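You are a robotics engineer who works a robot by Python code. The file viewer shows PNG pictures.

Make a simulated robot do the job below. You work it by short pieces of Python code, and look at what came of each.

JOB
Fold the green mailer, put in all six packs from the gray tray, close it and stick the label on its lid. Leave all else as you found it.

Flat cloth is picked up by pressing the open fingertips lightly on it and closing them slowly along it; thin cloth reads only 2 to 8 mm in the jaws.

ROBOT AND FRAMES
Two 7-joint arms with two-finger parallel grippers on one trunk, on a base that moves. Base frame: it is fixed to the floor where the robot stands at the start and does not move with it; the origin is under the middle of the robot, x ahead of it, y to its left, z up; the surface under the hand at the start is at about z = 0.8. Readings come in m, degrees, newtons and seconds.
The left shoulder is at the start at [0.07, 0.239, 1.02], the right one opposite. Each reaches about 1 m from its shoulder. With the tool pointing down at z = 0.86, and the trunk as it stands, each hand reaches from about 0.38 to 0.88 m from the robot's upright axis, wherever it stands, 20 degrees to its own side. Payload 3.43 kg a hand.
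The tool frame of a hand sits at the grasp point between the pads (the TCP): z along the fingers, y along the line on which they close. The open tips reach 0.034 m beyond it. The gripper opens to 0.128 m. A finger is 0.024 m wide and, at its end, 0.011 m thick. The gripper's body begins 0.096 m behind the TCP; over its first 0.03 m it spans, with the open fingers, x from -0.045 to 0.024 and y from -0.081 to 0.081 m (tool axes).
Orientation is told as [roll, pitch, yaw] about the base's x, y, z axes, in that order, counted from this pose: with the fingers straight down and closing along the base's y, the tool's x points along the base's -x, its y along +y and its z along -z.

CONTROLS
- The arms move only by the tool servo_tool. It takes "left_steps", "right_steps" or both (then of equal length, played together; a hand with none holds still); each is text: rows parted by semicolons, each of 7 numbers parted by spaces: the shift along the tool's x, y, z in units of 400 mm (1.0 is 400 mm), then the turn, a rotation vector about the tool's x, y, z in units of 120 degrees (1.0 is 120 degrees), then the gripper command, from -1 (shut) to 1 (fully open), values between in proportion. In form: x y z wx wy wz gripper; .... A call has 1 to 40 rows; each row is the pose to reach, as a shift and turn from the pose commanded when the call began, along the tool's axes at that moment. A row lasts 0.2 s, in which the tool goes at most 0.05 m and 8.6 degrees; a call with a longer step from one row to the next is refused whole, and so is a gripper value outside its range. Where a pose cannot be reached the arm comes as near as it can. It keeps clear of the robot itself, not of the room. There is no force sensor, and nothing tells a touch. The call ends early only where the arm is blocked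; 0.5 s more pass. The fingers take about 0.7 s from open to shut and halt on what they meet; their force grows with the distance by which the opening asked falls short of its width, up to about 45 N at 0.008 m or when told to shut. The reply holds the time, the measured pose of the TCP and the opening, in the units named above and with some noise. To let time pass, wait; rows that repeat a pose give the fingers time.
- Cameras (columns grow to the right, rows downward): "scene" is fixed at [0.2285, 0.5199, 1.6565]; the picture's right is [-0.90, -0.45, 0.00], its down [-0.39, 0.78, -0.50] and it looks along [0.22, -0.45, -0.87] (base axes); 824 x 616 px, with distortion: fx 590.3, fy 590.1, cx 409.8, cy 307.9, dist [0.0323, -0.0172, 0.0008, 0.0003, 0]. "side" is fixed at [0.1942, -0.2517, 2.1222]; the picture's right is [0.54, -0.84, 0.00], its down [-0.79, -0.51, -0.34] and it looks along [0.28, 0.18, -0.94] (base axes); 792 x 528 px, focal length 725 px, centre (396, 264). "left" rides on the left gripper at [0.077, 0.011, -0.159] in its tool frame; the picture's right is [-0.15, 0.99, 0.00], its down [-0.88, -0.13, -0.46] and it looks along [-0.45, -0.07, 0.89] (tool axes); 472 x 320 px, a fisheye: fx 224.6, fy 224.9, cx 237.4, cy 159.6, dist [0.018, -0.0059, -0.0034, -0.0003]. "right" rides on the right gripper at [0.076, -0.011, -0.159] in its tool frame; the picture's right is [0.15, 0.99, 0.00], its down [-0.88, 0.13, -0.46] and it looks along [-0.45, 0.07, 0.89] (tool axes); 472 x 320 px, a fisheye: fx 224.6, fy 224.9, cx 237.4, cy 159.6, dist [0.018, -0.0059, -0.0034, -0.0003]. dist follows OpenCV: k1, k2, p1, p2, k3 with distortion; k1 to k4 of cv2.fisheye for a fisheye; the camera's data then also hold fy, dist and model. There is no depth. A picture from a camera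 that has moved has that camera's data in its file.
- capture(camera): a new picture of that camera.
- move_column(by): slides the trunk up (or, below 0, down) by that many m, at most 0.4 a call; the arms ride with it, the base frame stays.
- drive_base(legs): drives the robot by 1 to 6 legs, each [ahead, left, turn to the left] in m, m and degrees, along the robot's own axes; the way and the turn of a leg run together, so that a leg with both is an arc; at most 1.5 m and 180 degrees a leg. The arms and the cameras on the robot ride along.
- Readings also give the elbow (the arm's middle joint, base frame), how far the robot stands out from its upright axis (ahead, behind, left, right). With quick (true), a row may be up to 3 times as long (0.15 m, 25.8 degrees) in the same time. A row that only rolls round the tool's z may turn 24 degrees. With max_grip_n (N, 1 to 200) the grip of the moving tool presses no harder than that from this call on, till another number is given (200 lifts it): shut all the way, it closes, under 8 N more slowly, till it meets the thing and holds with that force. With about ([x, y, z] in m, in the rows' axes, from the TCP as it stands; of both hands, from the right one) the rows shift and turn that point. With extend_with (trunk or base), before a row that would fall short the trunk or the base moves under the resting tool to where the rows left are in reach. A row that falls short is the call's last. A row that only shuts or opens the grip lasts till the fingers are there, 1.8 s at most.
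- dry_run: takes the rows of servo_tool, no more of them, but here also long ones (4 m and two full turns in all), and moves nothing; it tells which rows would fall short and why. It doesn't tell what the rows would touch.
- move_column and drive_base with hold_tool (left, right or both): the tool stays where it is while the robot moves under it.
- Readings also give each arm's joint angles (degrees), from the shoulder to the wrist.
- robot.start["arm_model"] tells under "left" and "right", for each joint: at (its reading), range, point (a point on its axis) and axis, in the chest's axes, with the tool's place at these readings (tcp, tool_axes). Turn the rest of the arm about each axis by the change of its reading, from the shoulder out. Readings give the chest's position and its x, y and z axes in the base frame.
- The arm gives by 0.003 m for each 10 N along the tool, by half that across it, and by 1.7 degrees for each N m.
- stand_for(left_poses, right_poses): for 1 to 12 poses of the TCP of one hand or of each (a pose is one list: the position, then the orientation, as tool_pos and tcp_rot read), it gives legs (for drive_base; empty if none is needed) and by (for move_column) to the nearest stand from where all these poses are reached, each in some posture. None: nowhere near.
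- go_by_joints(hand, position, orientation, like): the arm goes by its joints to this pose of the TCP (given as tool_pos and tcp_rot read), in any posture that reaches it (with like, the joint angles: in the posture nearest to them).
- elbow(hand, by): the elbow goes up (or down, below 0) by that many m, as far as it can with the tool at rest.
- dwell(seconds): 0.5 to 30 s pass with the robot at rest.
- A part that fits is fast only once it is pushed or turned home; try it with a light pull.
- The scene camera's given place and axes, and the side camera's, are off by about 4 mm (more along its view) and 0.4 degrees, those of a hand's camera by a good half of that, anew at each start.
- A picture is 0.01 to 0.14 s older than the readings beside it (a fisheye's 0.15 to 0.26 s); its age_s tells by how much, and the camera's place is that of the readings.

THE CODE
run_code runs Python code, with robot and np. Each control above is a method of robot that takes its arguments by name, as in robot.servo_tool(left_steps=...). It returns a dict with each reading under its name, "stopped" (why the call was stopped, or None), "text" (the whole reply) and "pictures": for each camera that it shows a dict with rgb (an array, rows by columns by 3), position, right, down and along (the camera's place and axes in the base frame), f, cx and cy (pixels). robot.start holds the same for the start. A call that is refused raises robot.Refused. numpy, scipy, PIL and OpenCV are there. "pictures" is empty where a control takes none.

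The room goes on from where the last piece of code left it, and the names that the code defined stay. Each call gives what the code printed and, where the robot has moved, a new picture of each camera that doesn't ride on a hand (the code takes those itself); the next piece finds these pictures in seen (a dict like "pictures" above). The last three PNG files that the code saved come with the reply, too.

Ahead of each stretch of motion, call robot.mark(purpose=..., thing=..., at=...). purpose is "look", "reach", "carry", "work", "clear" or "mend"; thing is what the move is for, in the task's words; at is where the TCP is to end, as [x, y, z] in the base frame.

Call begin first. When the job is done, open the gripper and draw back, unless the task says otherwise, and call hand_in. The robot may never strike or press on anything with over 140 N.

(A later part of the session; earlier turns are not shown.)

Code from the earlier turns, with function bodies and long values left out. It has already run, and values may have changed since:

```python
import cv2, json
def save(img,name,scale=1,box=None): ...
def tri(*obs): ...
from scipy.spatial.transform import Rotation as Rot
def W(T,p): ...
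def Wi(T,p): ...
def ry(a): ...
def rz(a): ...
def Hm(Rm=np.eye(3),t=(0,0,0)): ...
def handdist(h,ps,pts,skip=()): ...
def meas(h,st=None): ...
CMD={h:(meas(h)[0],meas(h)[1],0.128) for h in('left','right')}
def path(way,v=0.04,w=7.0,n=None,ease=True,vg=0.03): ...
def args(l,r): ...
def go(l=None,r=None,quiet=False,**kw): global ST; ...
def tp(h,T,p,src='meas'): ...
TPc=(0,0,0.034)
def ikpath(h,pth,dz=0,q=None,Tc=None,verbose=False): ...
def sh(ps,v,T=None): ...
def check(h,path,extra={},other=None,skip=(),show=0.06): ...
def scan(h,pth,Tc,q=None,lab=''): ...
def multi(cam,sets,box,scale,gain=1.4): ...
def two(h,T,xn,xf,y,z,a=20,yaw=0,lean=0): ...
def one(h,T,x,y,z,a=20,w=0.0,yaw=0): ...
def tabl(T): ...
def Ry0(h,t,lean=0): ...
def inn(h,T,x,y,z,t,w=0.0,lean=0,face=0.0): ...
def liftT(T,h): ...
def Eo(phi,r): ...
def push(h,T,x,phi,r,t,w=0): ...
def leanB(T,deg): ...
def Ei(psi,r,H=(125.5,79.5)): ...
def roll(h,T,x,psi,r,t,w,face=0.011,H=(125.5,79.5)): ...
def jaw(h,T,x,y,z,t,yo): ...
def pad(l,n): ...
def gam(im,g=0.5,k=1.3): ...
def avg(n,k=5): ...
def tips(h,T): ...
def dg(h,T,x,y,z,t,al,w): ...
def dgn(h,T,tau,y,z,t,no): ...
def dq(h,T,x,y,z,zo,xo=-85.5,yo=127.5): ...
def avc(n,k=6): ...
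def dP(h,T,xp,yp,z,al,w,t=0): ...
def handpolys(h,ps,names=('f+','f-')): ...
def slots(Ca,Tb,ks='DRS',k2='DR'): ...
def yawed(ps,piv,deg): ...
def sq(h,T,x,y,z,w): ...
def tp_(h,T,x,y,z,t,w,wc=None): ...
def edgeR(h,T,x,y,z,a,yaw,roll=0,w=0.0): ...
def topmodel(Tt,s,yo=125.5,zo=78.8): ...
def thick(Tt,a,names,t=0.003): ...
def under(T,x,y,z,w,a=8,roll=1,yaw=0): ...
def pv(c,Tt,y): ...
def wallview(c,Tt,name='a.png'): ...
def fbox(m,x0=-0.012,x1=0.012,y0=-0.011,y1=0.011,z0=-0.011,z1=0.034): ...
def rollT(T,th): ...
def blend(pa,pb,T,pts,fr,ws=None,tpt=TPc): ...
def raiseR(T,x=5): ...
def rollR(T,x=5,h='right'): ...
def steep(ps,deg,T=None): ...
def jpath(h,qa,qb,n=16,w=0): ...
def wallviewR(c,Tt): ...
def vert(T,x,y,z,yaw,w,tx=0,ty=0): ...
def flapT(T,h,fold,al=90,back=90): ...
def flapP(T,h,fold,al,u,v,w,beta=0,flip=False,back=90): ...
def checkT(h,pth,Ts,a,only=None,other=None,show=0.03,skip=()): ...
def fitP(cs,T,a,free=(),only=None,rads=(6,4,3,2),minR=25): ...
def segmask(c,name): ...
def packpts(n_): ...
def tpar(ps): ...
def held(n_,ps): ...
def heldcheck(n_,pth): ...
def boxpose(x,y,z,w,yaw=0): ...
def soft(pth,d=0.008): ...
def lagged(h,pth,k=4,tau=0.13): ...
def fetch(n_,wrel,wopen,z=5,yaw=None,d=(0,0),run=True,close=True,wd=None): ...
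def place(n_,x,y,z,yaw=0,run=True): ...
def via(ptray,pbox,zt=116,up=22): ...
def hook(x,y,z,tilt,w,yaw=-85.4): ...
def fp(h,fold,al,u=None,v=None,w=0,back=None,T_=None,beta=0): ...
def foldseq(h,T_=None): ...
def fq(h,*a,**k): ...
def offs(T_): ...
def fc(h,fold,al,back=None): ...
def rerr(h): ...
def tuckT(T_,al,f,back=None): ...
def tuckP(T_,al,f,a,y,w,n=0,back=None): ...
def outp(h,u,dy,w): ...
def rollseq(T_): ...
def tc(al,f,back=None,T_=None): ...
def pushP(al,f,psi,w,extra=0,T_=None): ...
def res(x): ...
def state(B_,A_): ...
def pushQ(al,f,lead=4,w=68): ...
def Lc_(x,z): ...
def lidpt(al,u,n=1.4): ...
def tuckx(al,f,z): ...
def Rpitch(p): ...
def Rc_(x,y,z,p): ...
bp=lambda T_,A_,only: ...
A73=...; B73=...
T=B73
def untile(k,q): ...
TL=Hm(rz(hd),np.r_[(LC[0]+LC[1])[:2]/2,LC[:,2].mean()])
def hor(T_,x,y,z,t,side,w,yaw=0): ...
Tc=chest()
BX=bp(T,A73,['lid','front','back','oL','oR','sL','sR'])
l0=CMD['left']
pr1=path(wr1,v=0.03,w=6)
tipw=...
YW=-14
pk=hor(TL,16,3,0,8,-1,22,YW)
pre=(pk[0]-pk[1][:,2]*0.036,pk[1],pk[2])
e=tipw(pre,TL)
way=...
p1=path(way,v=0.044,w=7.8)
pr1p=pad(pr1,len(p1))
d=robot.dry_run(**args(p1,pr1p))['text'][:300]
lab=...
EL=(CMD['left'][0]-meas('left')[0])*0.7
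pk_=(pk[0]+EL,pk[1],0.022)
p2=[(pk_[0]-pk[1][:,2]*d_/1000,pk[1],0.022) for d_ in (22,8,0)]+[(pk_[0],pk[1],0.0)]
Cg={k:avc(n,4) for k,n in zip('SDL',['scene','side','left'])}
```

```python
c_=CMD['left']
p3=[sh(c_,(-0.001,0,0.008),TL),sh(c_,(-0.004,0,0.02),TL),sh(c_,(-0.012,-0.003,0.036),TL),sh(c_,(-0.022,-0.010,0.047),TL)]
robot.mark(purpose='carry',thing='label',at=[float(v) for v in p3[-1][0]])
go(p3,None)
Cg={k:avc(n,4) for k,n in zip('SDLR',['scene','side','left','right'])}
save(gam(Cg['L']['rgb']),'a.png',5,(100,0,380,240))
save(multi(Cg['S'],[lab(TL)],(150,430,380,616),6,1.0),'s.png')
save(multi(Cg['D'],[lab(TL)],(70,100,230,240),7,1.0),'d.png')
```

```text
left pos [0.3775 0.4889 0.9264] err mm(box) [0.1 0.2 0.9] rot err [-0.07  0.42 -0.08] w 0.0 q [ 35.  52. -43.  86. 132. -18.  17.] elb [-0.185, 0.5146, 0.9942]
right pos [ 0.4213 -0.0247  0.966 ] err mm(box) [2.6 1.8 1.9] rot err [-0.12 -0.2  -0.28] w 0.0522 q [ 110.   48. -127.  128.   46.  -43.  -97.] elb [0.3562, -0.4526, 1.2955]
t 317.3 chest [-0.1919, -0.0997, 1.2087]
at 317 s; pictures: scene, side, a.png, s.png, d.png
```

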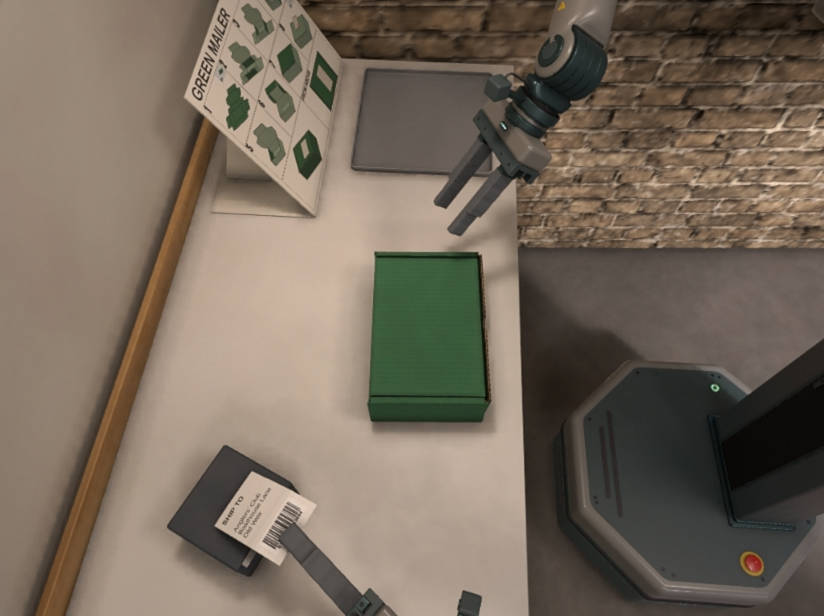

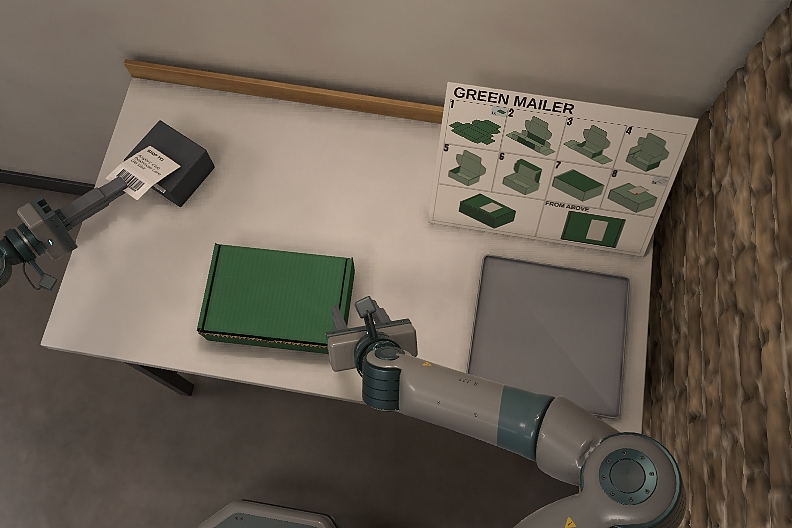

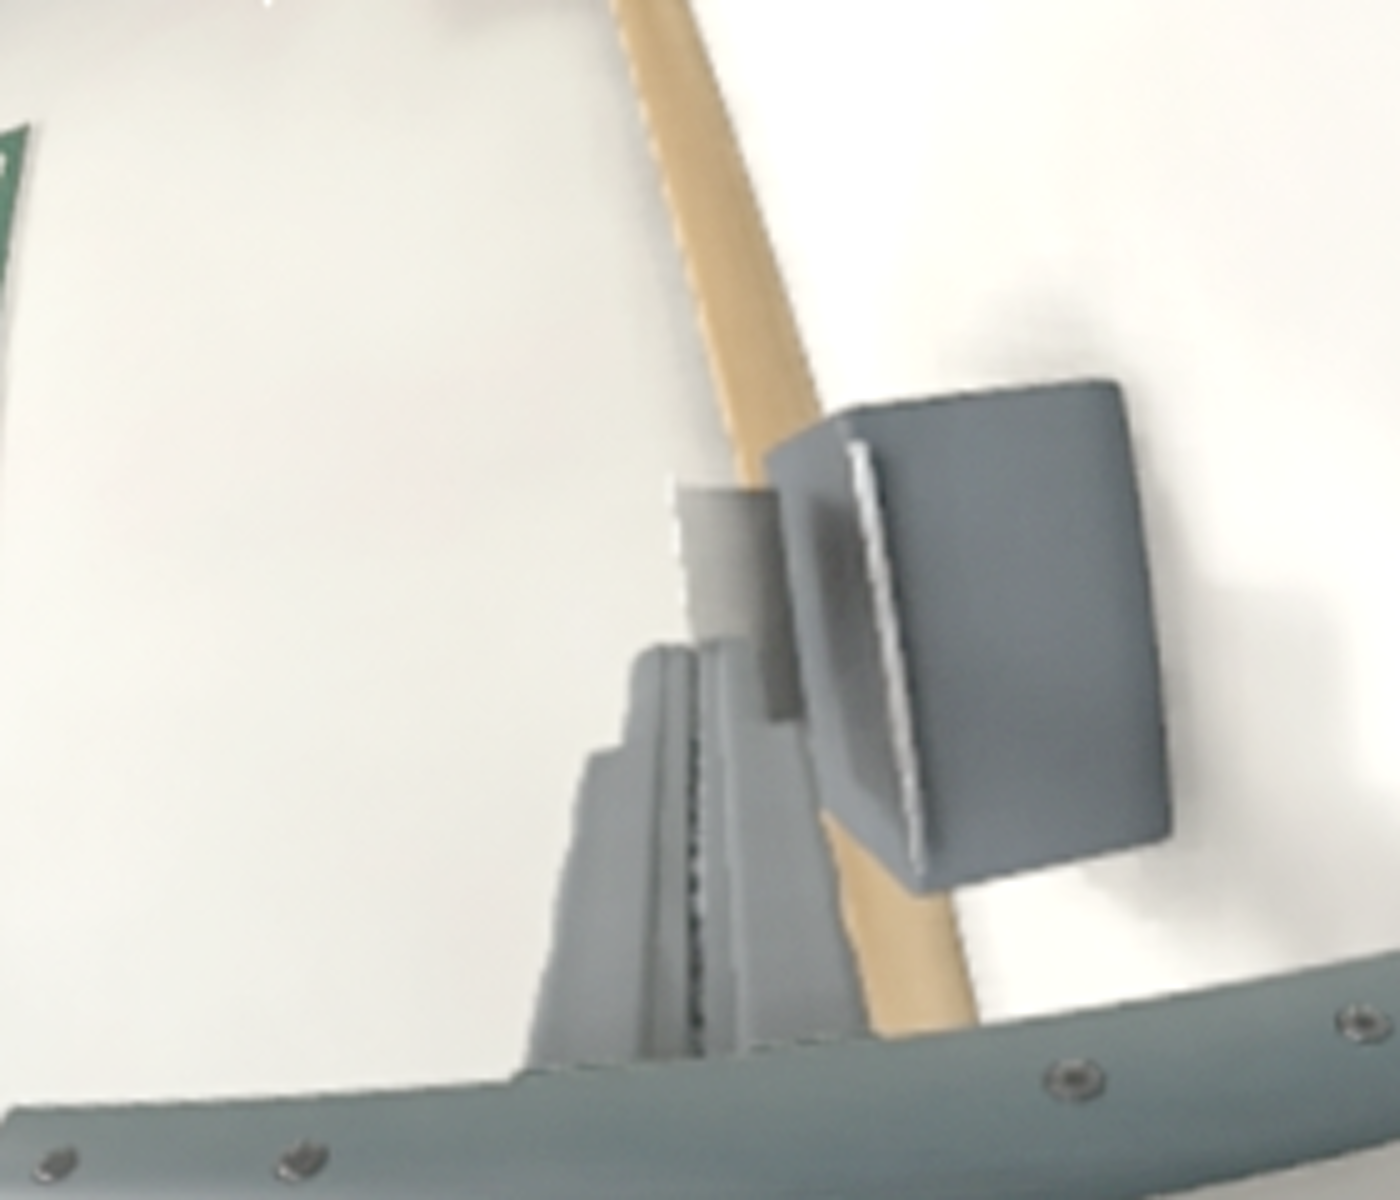

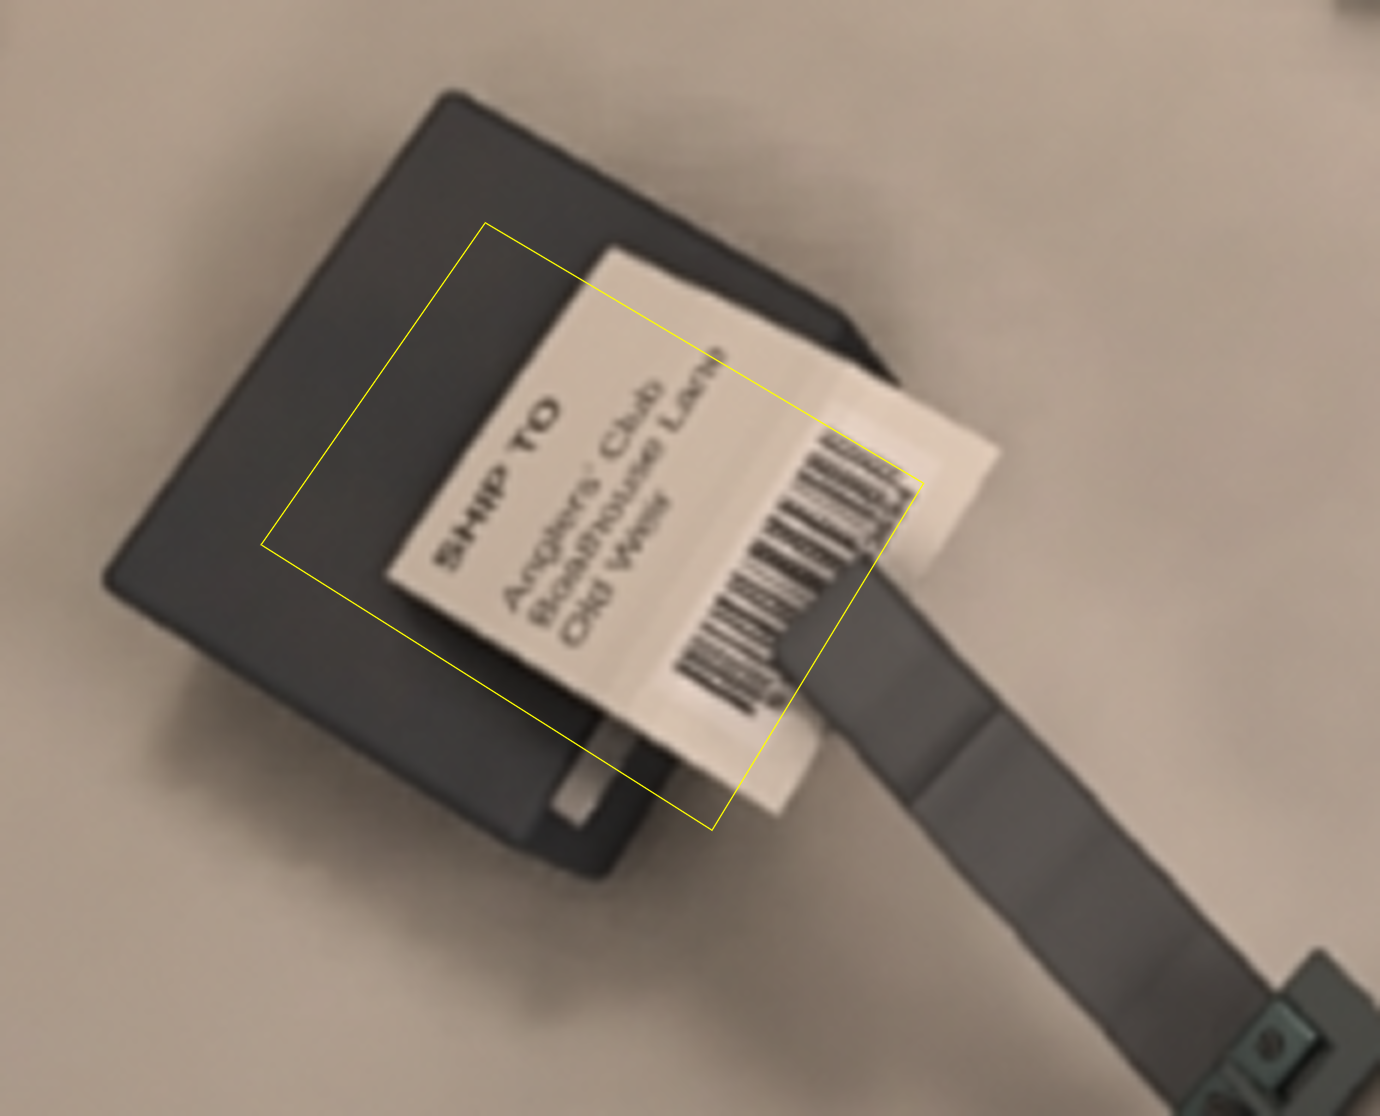

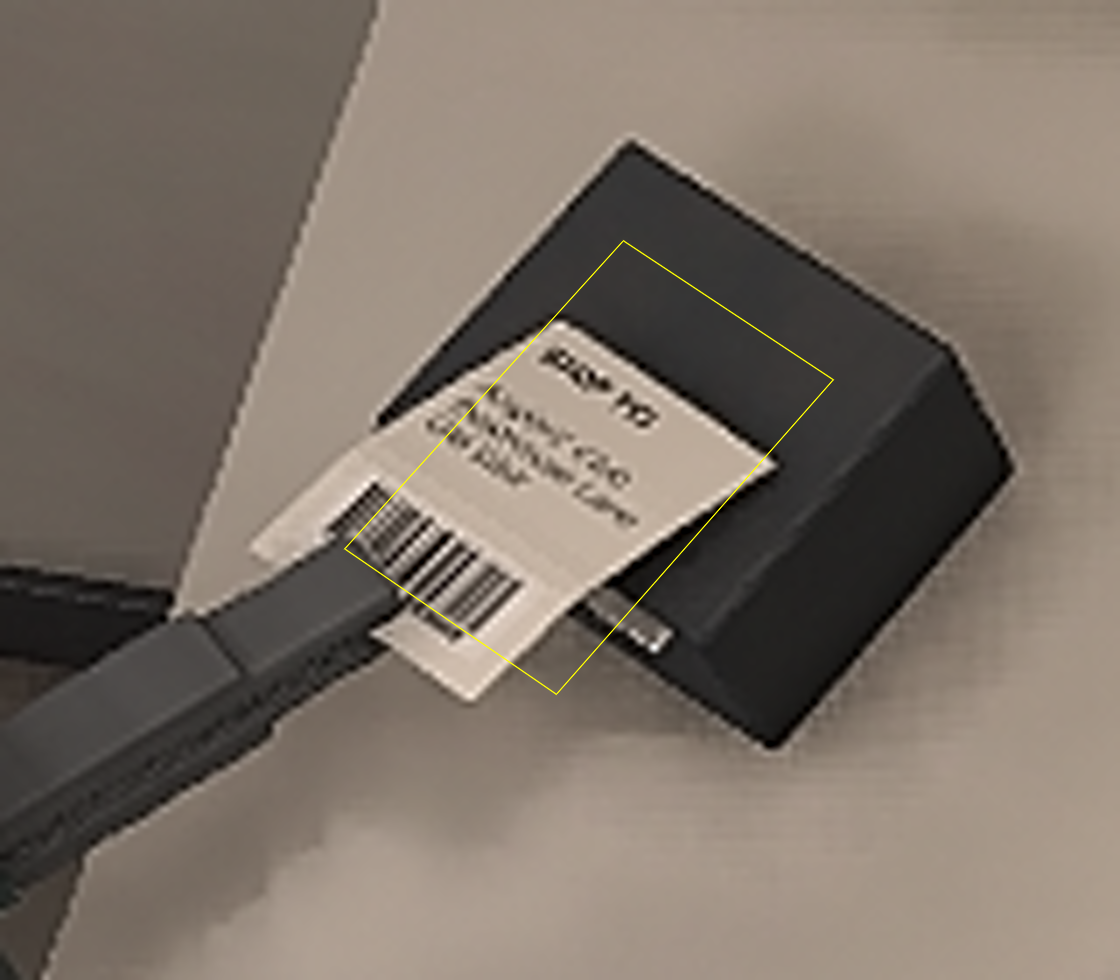

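```python
uS=lambda q:(np.array(q)+0.5)/6-0.5+(150,430);uD=lambda q:(np.array(q)+0.5)/7-0.5+(70,100)
Th=Hm(meas('left')[1],meas('left')[0])
for nm,s_,d_ in [('nl',(780,816),(248,549)),('nr',(1001,452),(470,702)),('fr',(613,246),(779,465)),('fl',(386,577),(558,318)),('kr',(845,358),(578,600)),('kl',(615,720),(350,445))]:
    p,e=tri((Cg['S'],uS(s_)),(Cg['D'],uD(d_)));print(nm,np.round(Wi(TL,p)*1000,1),e,'tool',np.round(Wi(Th,p)*1000,1))
print(tp('left',TL,TPc))
# card: bottom row rectified
cD=avc('side',8)
save(cD['rgb'],'a.png',7,(425,160,685,265))
save(Cg['R']['rgb'],'b.png',6,(330,0,472,200))
```

```text
nl [-21.8  29.1  46.9] [0.0002, 0.0002] tool [-31.    2.9  11.8]
nr [-21.5 -46.7  44.8] [0.0001, 0.0001] tool [42.5  2.6 30.7]
fr [ 85.  -46.5   6.4] [0.0, 0.0] tool [ 16.3  25.5 138.4]
fl [84.2 30.6  9.8] [0.0002, 0.0002] tool [-58.4  24.6 118.5]
kr [ 17.6 -47.5  39.8] [0.0003, 0.0003] tool [33.8  2.  69.1]
kl [17.  30.3 42.7] [0.0003, 0.0003] tool [-41.5   1.6  49.3]
[-7.6 -6.3 46.7]
at 317 s; pictures: a.png, b.png
```

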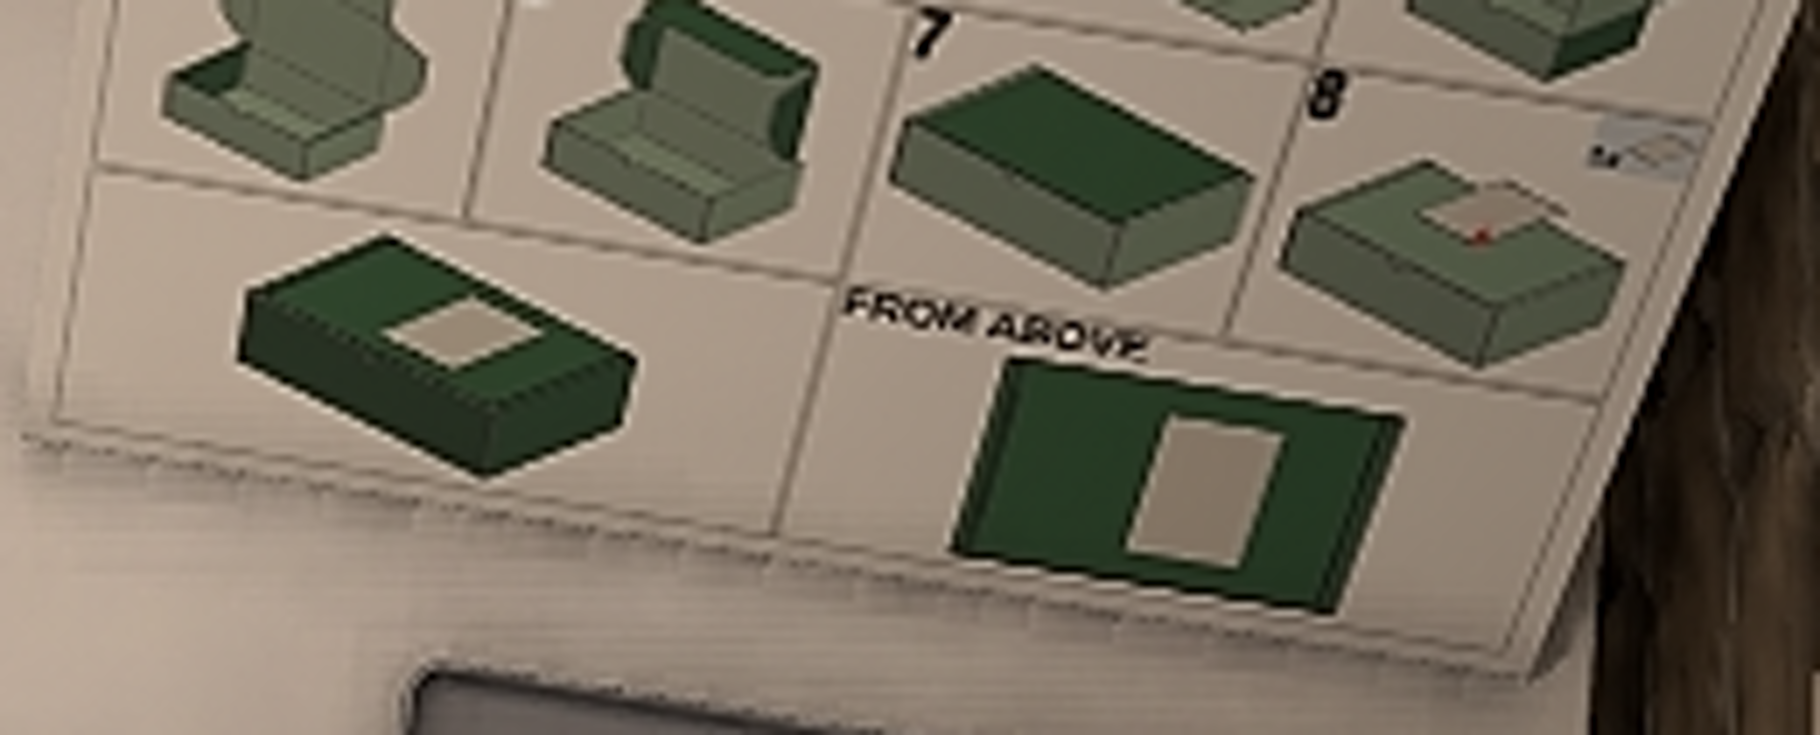

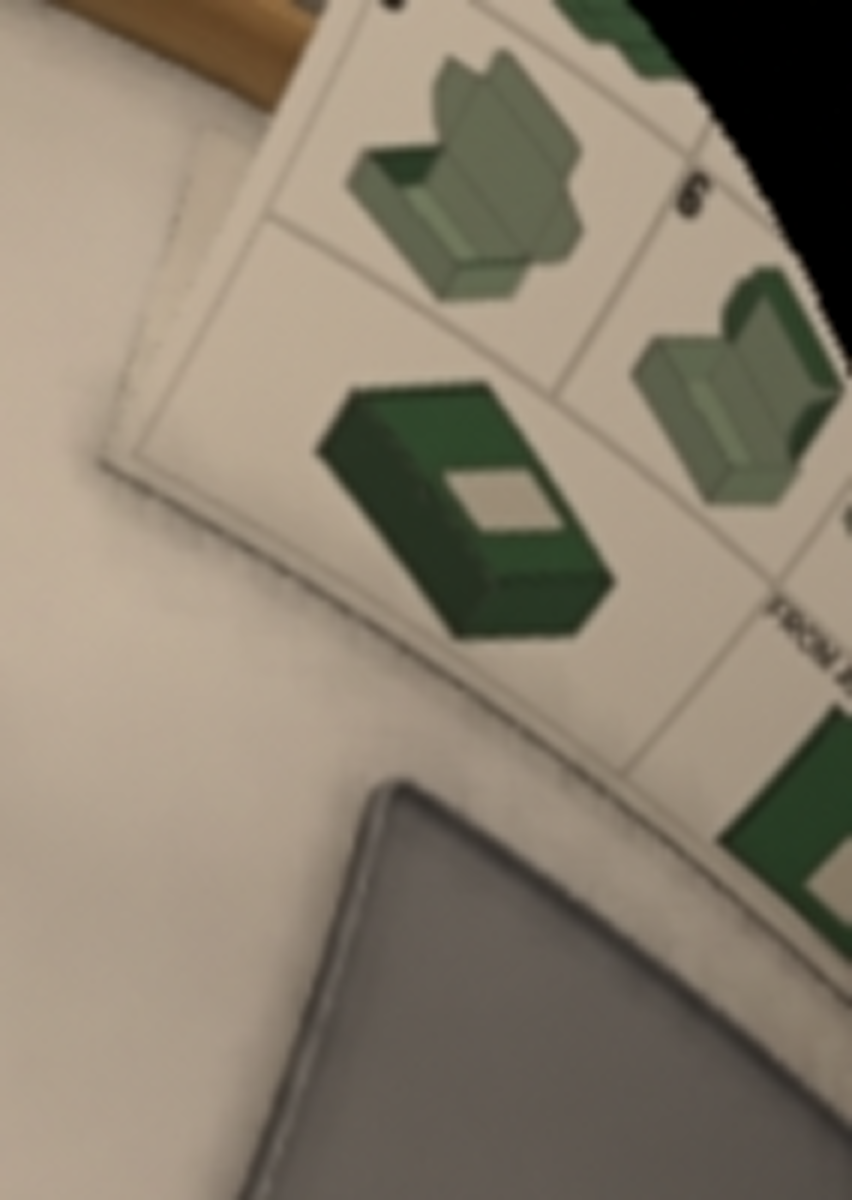

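View card.png

```text
The path card.png is not an absolute path, it should start with `/`. Maybe you meant /card.png?
```

```python
Hc=cv2.getPerspectiveTransform(np.float32([(1006,356),(1406,419),(1336,615),(948,551)]),np.float32([(83.4,127),(83.4,-127),(-82.4,-127),(-82.4,127)]))
q=cv2.perspectiveTransform(np.float32([[(1168,415),(1286,433),(1240,569),(1124,550)]]),Hc)[0];print(np.round(q,1),q.mean(0))
A74=dict(A73);A74['lid']=90.0
B74,A74=fitP([Cg[k] for k in 'SDR'],B73,A74,free=('front',),rads=(4,3,2,2));T=B74
ex=np.array([-np.sin(np.radians(14.2)),0,np.cos(np.radians(14.2))]);ez=np.array([0,-1.,0]);LT=Hm(np.stack([ex,np.cross(ez,ex),ez],1),(0.0057,0,0.0213))
def labP(x,y,h,th=10,yaw=0,w=0):
    M=T@Hm(rz(yaw)@ry(th),np.array([x,y,79.7+h])/1000)@np.linalg.inv(LT);return (M[:3,3],M[:3,:3],w/1000)
print(np.round(T[:3,:3].T@labP(0,0,0)[1],2))
hv=labP(-46,-19,56);c_=CMD['left']
t0=tipw(c_,T);t1=tipw(hv,T);print(t0,t1)
way=[c_]+blend(c_,hv,T,[t0+0.2*(t1-t0)+(-10,0,22),t0+0.75*(t1-t0)+(-5,0,22)],[0.2,0.8])+[hv]
p4=path(way,v=0.036,w=6);print(len(p4))
BX=bp(T,A74,['lid','front','back','oL','oR','sL','sR'])
r=check('left',p4+[labP(-55,-19,16.5)],extra={'box':BX},other=[CMD['right']])
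d=robot.dry_run(**args(p4+[labP(-55,-19,16.5)],None))['text'][:300];print(d)
ikpath('left',p4)
if 'every row' in d:
    robot.mark(purpose='carry',thing='label',at=[float(v) for v in labP(-55,-19,16.5)[0]])
    go(p4,None)
    Ch={k:avc(n,4) for k,n in zip('SDLR',['scene','side','left','right'])}
    save(Ch['S']['rgb'],'s.png',8,(350,240,550,430))
    save(Ch['D']['rgb'],'d.png',8,(185,230,385,400))
    save(gam(Ch['R']['rgb']),'b.png',6,(20,20,280,220))
```

```text
[[ 57.   16.7]
 [ 57.6 -58.3]
 [-57.6 -58.5]
 [-57.6  16.9]] [ -0.1683 -20.7859]
fitP [ 0.1 -2.2  0.3] {'front': 88.0} [209, 207, 212] 0.51 (array([151.9, -26.3,   2.2]), 3.5)
[[-0.24 -0.17  0.95]
 [-0.97  0.   -0.25]
 [ 0.04 -0.98 -0.17]]
[167.2469 300.319  118.2758] [-32.4981 -16.5896 133.3192]
13
left {'table': (0.0362, '', 13), 'disp': (0.0568, 'f+', 0), 'label': (0.0428, 'f+', 0), 'box': (0.0029, 'f+', 13)}
every row is in reach
left dz 0 err 0.0 margins [102.  43.  59.  15.   7.  24. 149.] elbow zmin 0.934 last q [ 48.  20. -88. 125. 150.  91.  -9.]
left pos [0.3395 0.1014 0.9439] err mm(box) [1.  1.3 2.4] rot err [-0.06  0.01 -0.1 ] w 0.0 q [ 51.  20. -91. 126. 151.  93.  -7.] elb [0.0273, 0.3775, 0.9478]
right pos [ 0.4219 -0.0266  0.9649] err mm(box) [ 2.6 -0.2  0.8] rot err [-0.13 -0.41 -0.44] w 0.0522 q [ 110.   48. -127.  128.   46.  -43.  -97.] elb [0.3562, -0.4526, 1.2955]
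t 321.3 chest [-0.1902, -0.1013, 1.2095]
at 321 s; pictures: scene, side, s.png, d.png, b.png
```

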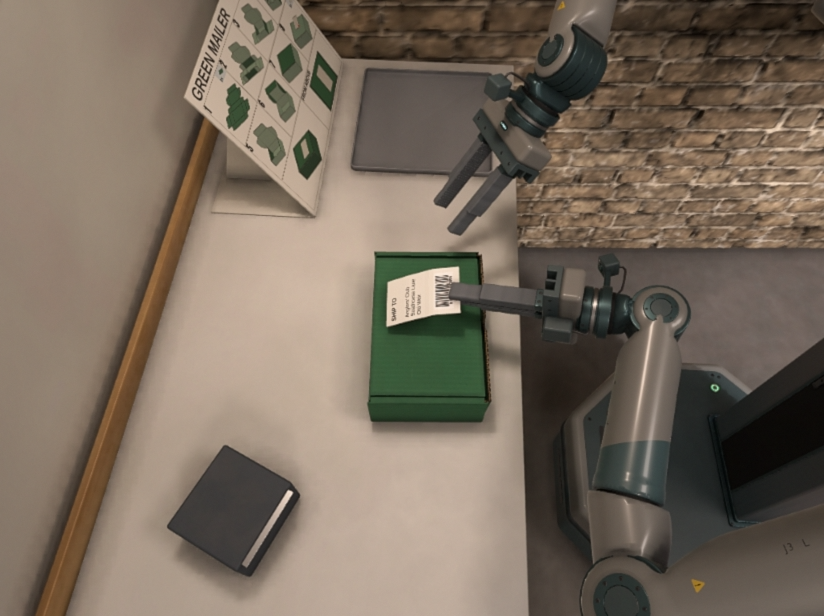

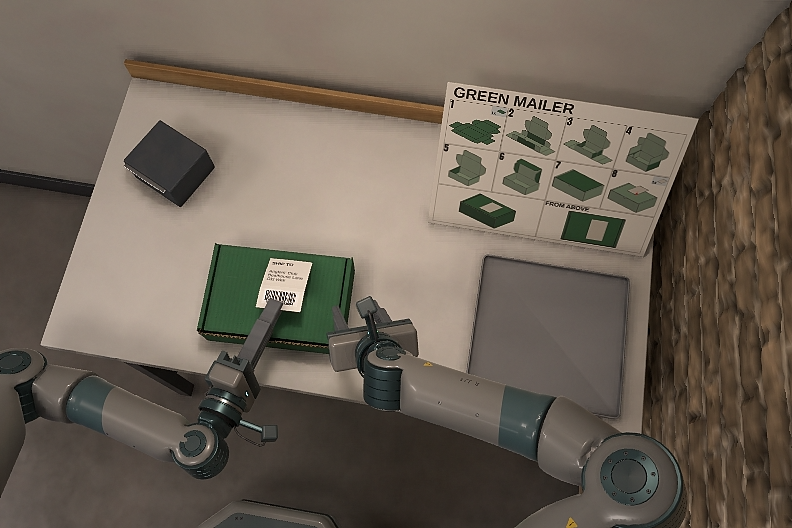

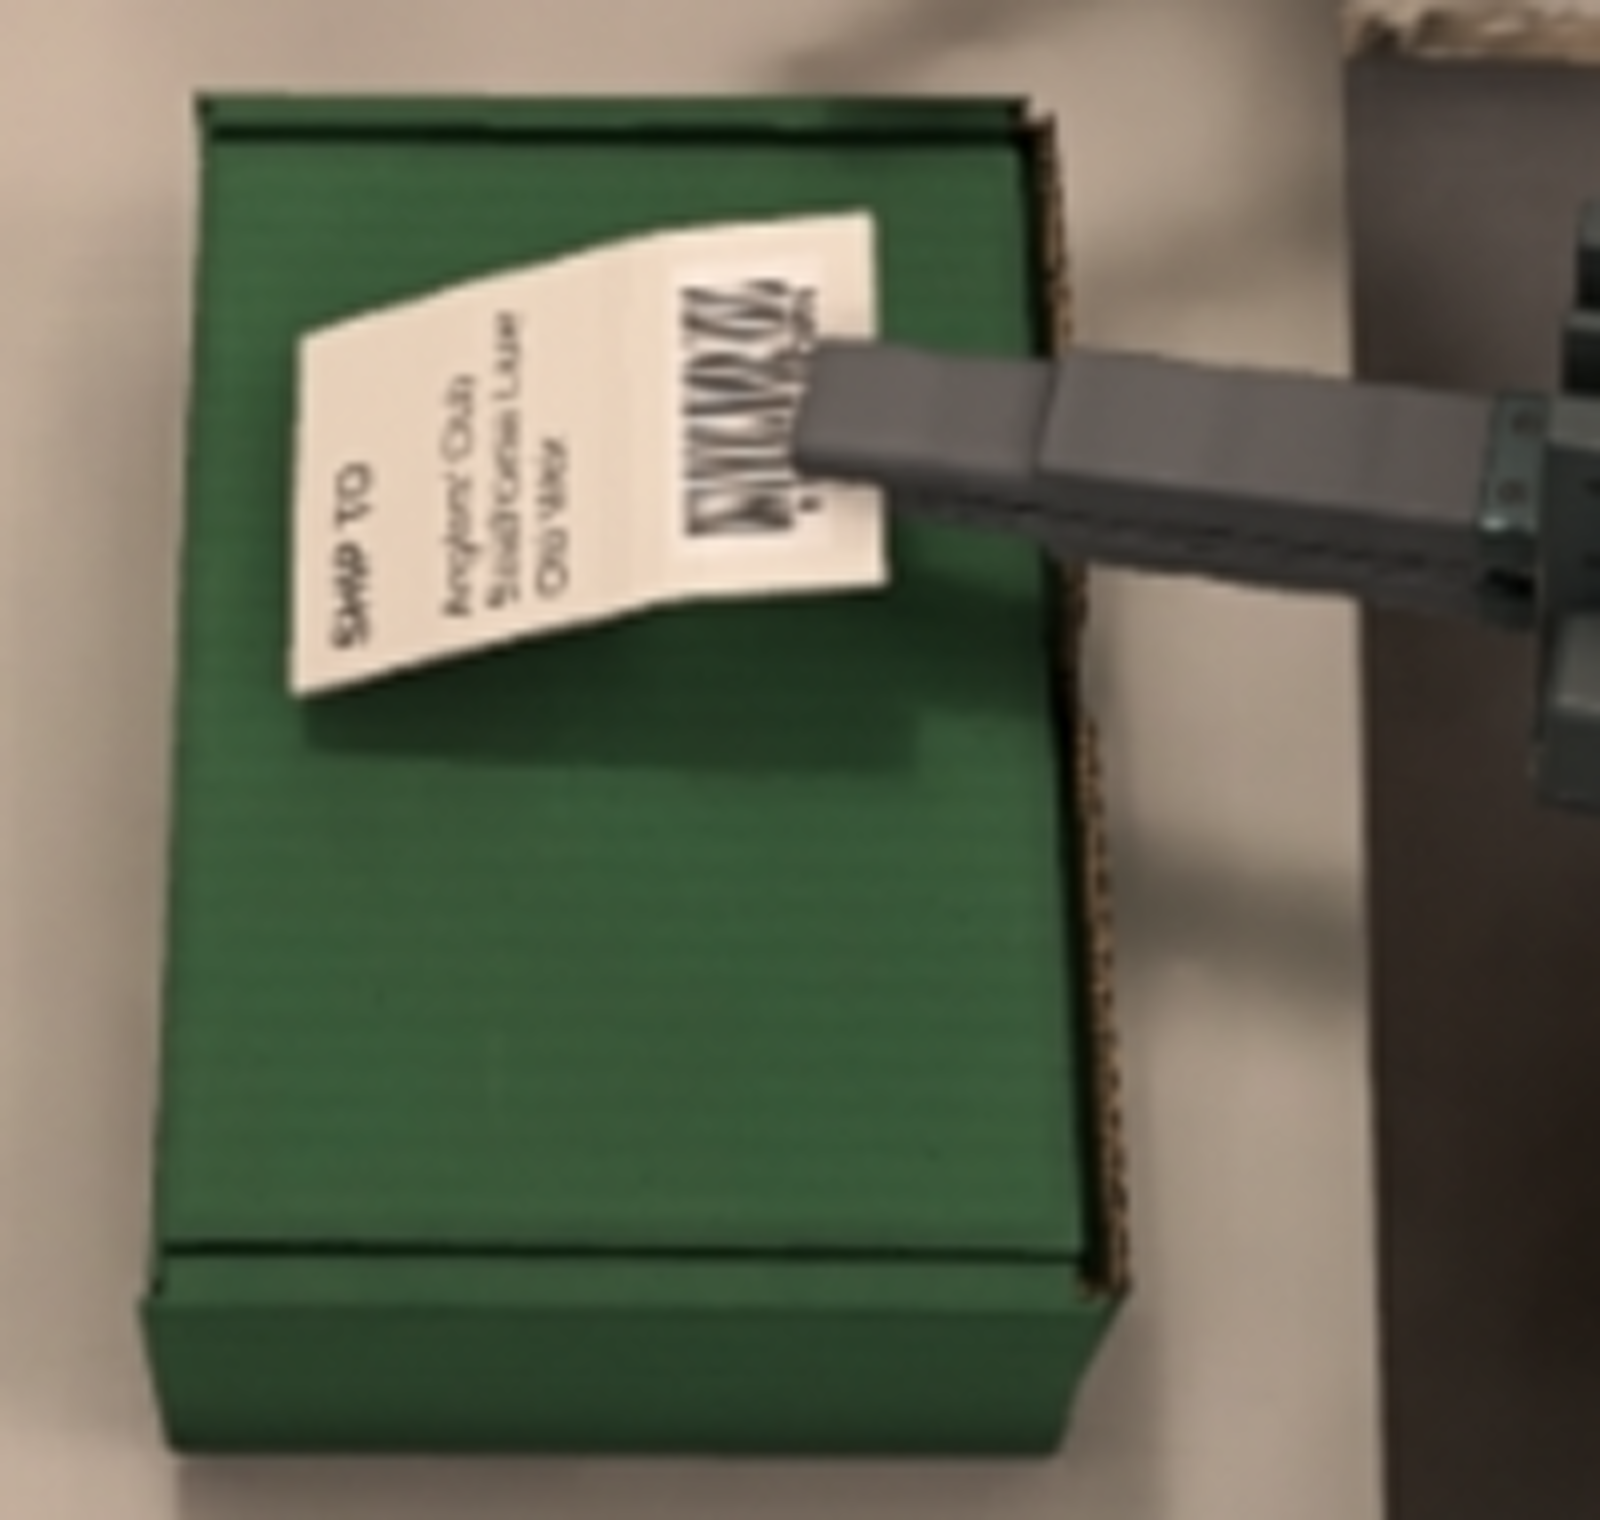

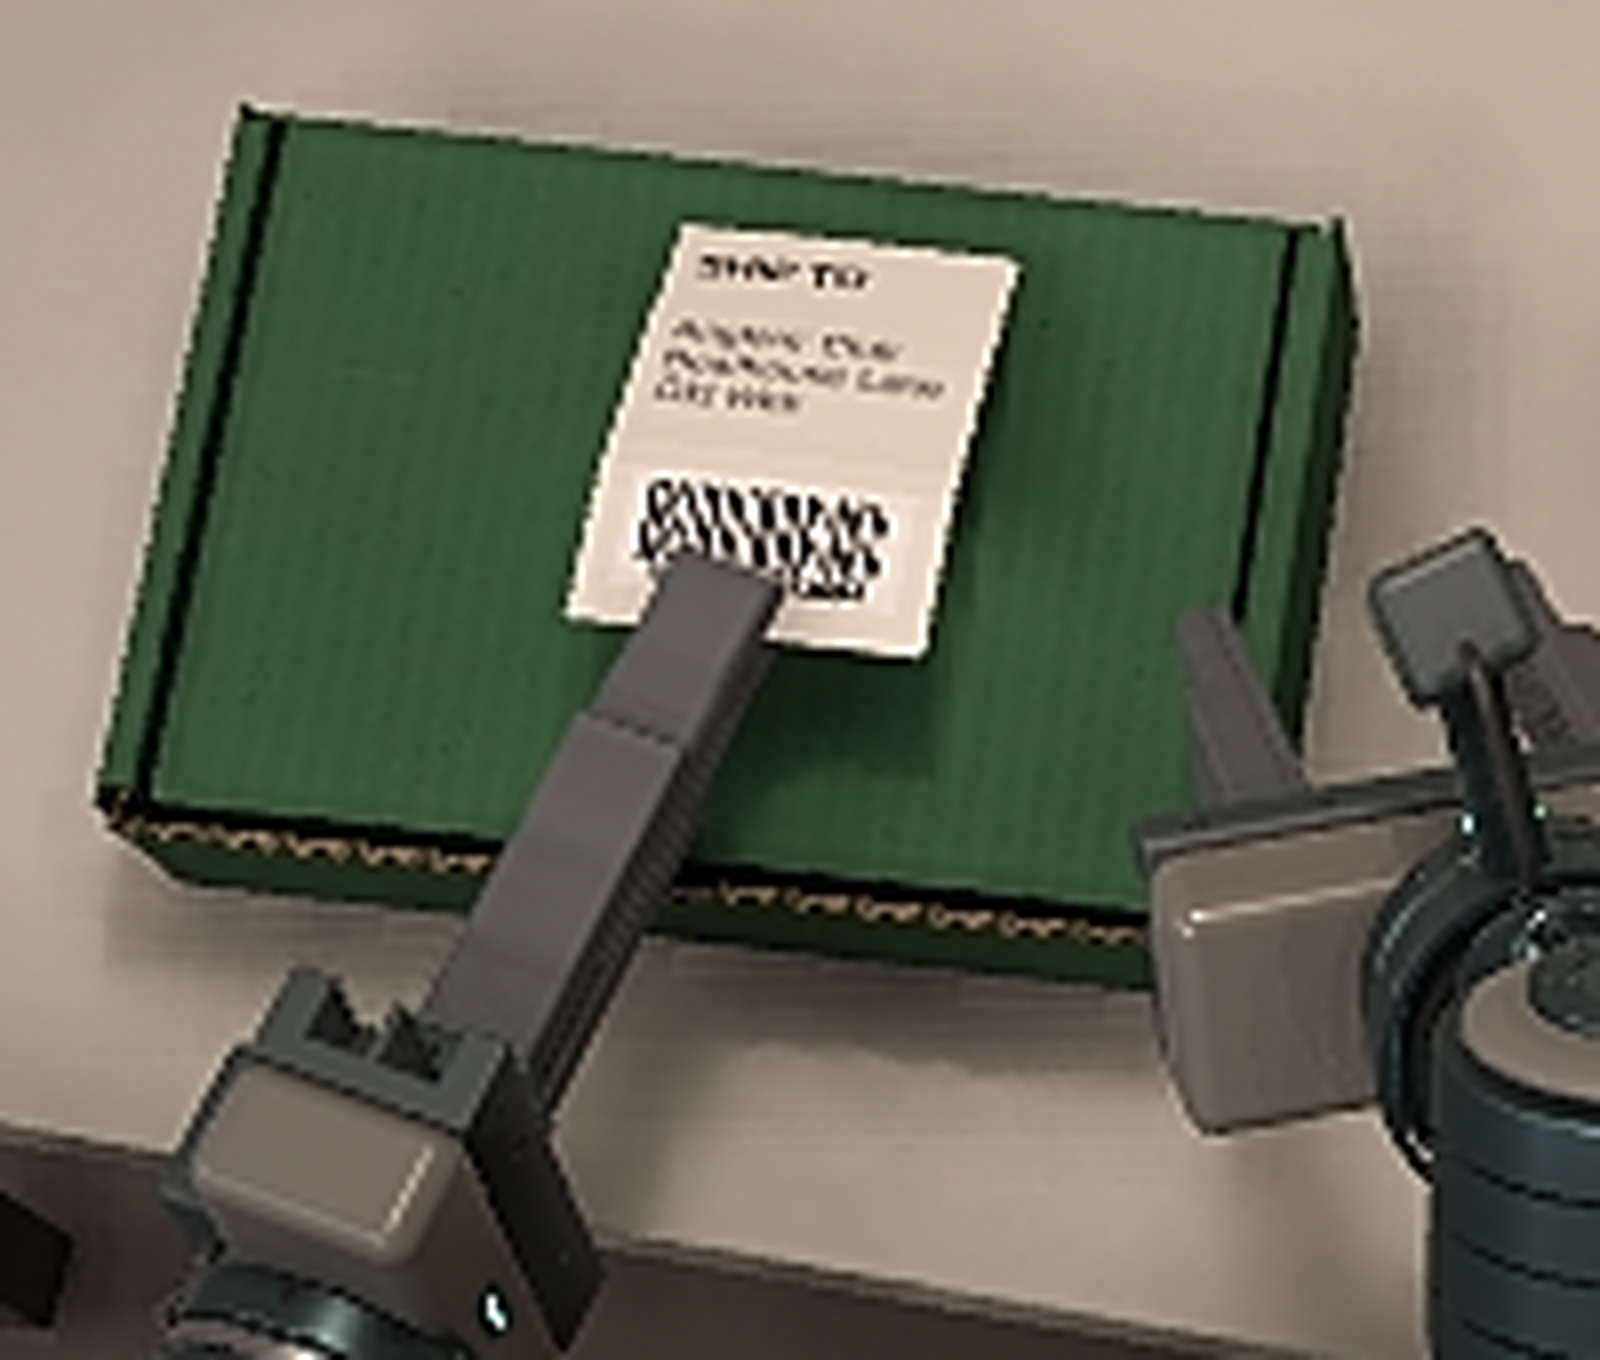

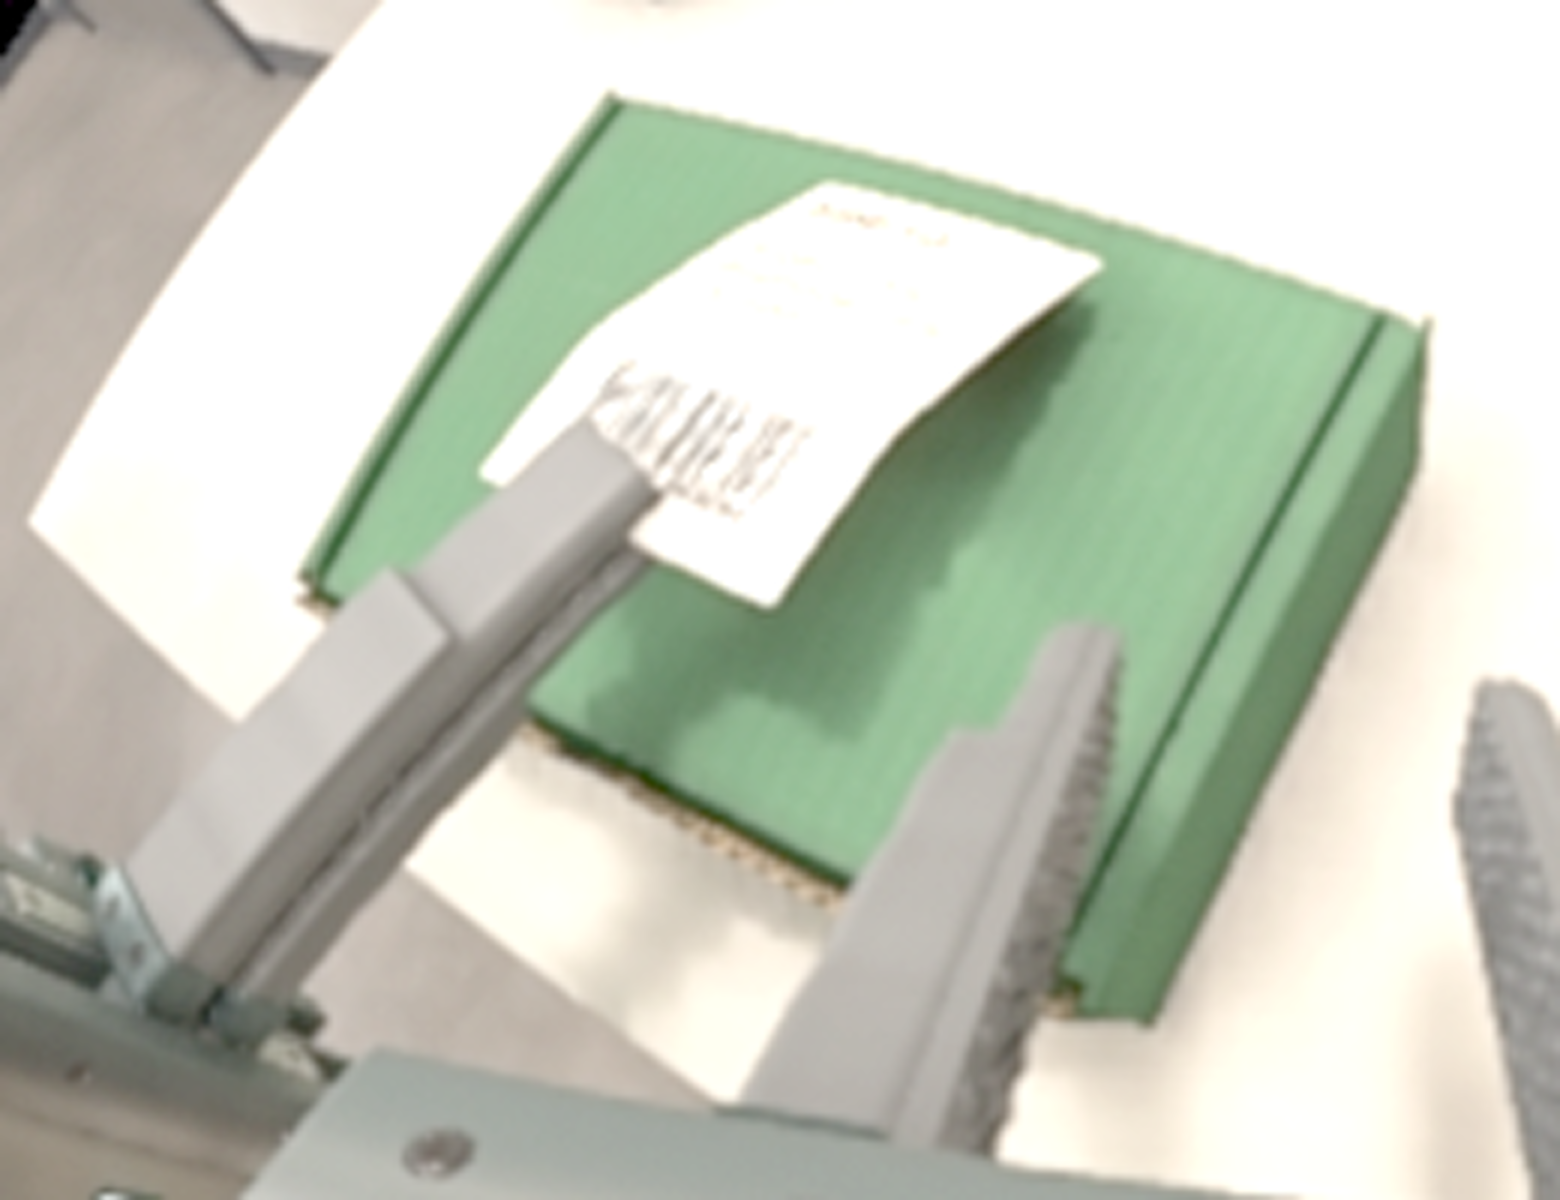

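```python
uS=lambda q:(np.array(q)+0.5)/8-0.5+(350,240);uD=lambda q:(np.array(q)+0.5)/8-0.5+(185,230);uR=lambda q:(np.array(q)+0.5)/6-0.5+(20,20)
for nm,s_,d_,r_ in [('nl',(889,583),(566,616),(478,472)),('nr',(872,211),(921,658),(772,609)),('fr',(299,335),(1021,262),(1105,263)),('fl',(291,697),(681,224),(825,180)),
  ('box back-left',(138,1300),(242,101),(608,92)),('box back-right',(195,93),(1341,216),(1432,318)),('box front-left',(1115,1302),(95,800),(297,578)),('box front-right',(1029,98),None,(1153,1025))]:
    o=[(Ch['S'],uS(s_))]+([(Ch['D'],uD(d_))] if d_ else [])+[(Ch['R'],uR(r_))]
    p,e=tri(*o);print(nm,np.round(Wi(T,p)*1000,1),e, np.round(Wi(T,tri(*o[:2])[0])*1000,1))
print(tp('left',T,LT[:3,3]))
```

```text
nl [-44.3  17.8 138.3] [0.0008, 0.0005, 0.0004] [-44.5  17.7 138.1]
nr [-44.7 -59.2 137.4] [0.0003, 0.0009, 0.0007] [-44.8 -58.6 138.8]
fr [ 60.4 -59.5  94.5] [0.0002, 0.0007, 0.0005] [ 60.2 -59.2  94.9]
fl [60.4 18.  95.2] [0.0003, 0.0002, 0.0006] [60.2 18.1 95.1]
box back-left [ 84.2 126.9  77.5] [0.0003, 0.0004, 0.0005] [ 84.3 126.9  78.2]
box back-right [  84.  -126.8   78.6] [0.0004, 0.0004, 0.0001] [  84.  -126.9   78.3]
box front-left [-81.8 126.6  78.1] [0.0025, 0.0008, 0.002] [-82.8 126.9  80.8]
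box front-right [ -81.5 -136.2   64.3] [0.0028, 0.0028] [ -81.5 -136.2   64.3]
[-44.8 -17.9 138.1]
at 321 s; pictures: none, as the robot has not moved
```

```python
c_=CMD['left'];o_=np.array([-44.6,138.1])
pl=[sh(c_,((x-o_[0])/1000,0,(79.7+h-o_[1])/1000),T) for x,h in [(-46.5,51),(-47.2,43),(-50.5,35),(-53,27),(-54.6,20),(-55.1,17)]]
WP=42;YL=-20.8
Rv=lambda x,z,w=WP: vert(T,x,YL,z,180,w)
r0_=CMD['right'];hvr=Rv(39,104)
prr=path([r0_]+blend(r0_,hvr,T,[(18,-75,132),(37,-26,117)],[0.65,0.97])+[hvr],v=0.032,w=7)
prr+=[Rv(39,90),Rv(39,82),Rv(39,77.5),Rv(39,76)]
print(len(prr));plp=pad(pl,len(prr))
check('right',prr,other=plp);check('left',pl,extra={'box':BX})
d=robot.dry_run(**args(plp,prr))['text'][:300];print(d)
if 'every row' in d:
    robot.mark(purpose='work',thing='label',at=[float(v) for v in prr[-1][0]])
    go(plp,prr)
    print(tp('left',T,LT[:3,3]),[tp('right',T,(0,s*0.026,0.034)) for s in (1,-1)])
    Ch={k:avc(n,4) for k,n in zip('SDLR',['scene','side','left','right'])}
    LF=Hm(T[:3,:3],W(T,np.array([-0.057,YL/1000,0.0797])))
    save(multi(Ch['S'],[lab(LF)],(350,240,550,430),7,1.0),'s.png')
    save(gam(Ch['L']['rgb']),'a.png',5,(100,0,380,240))
    save(multi(Ch['R'],[lab(LF)],(80,0,400,240),5,1.0),'b.png')
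```

```text
12
right {'other': (0.051, 'f-', 3)}
left {'table': (0.0343, '', 5), 'box': (0.0011, 'f+', 5)}
every row is in reach
left pos [0.3296 0.0974 0.901 ] err mm(box) [0.8 2.1 0.9] rot err [-0.06  0.01 -0.1 ] w 0.0 q [ 48.  20. -94. 123. 146.  92.  -4.] elb [0.008, 0.3718, 0.9275]
right pos [0.4391 0.1372 0.9151] err mm(box) [2.1 1.8 2.6] rot err [ 0.    0.   -0.19] w 0.0425 q [ 102.   10. -119.   77.  108.  -66. -123.] elb [0.3683, -0.1747, 1.2788]
t 324.2 chest [-0.1913, -0.1004, 1.2061]
[-55.5 -17.   95.2] [array([ 41.3, -45.3,  78.6]), array([41.4,  6.7, 78.6])]
at 324 s; pictures: scene, side, s.png, a.png, b.png
```

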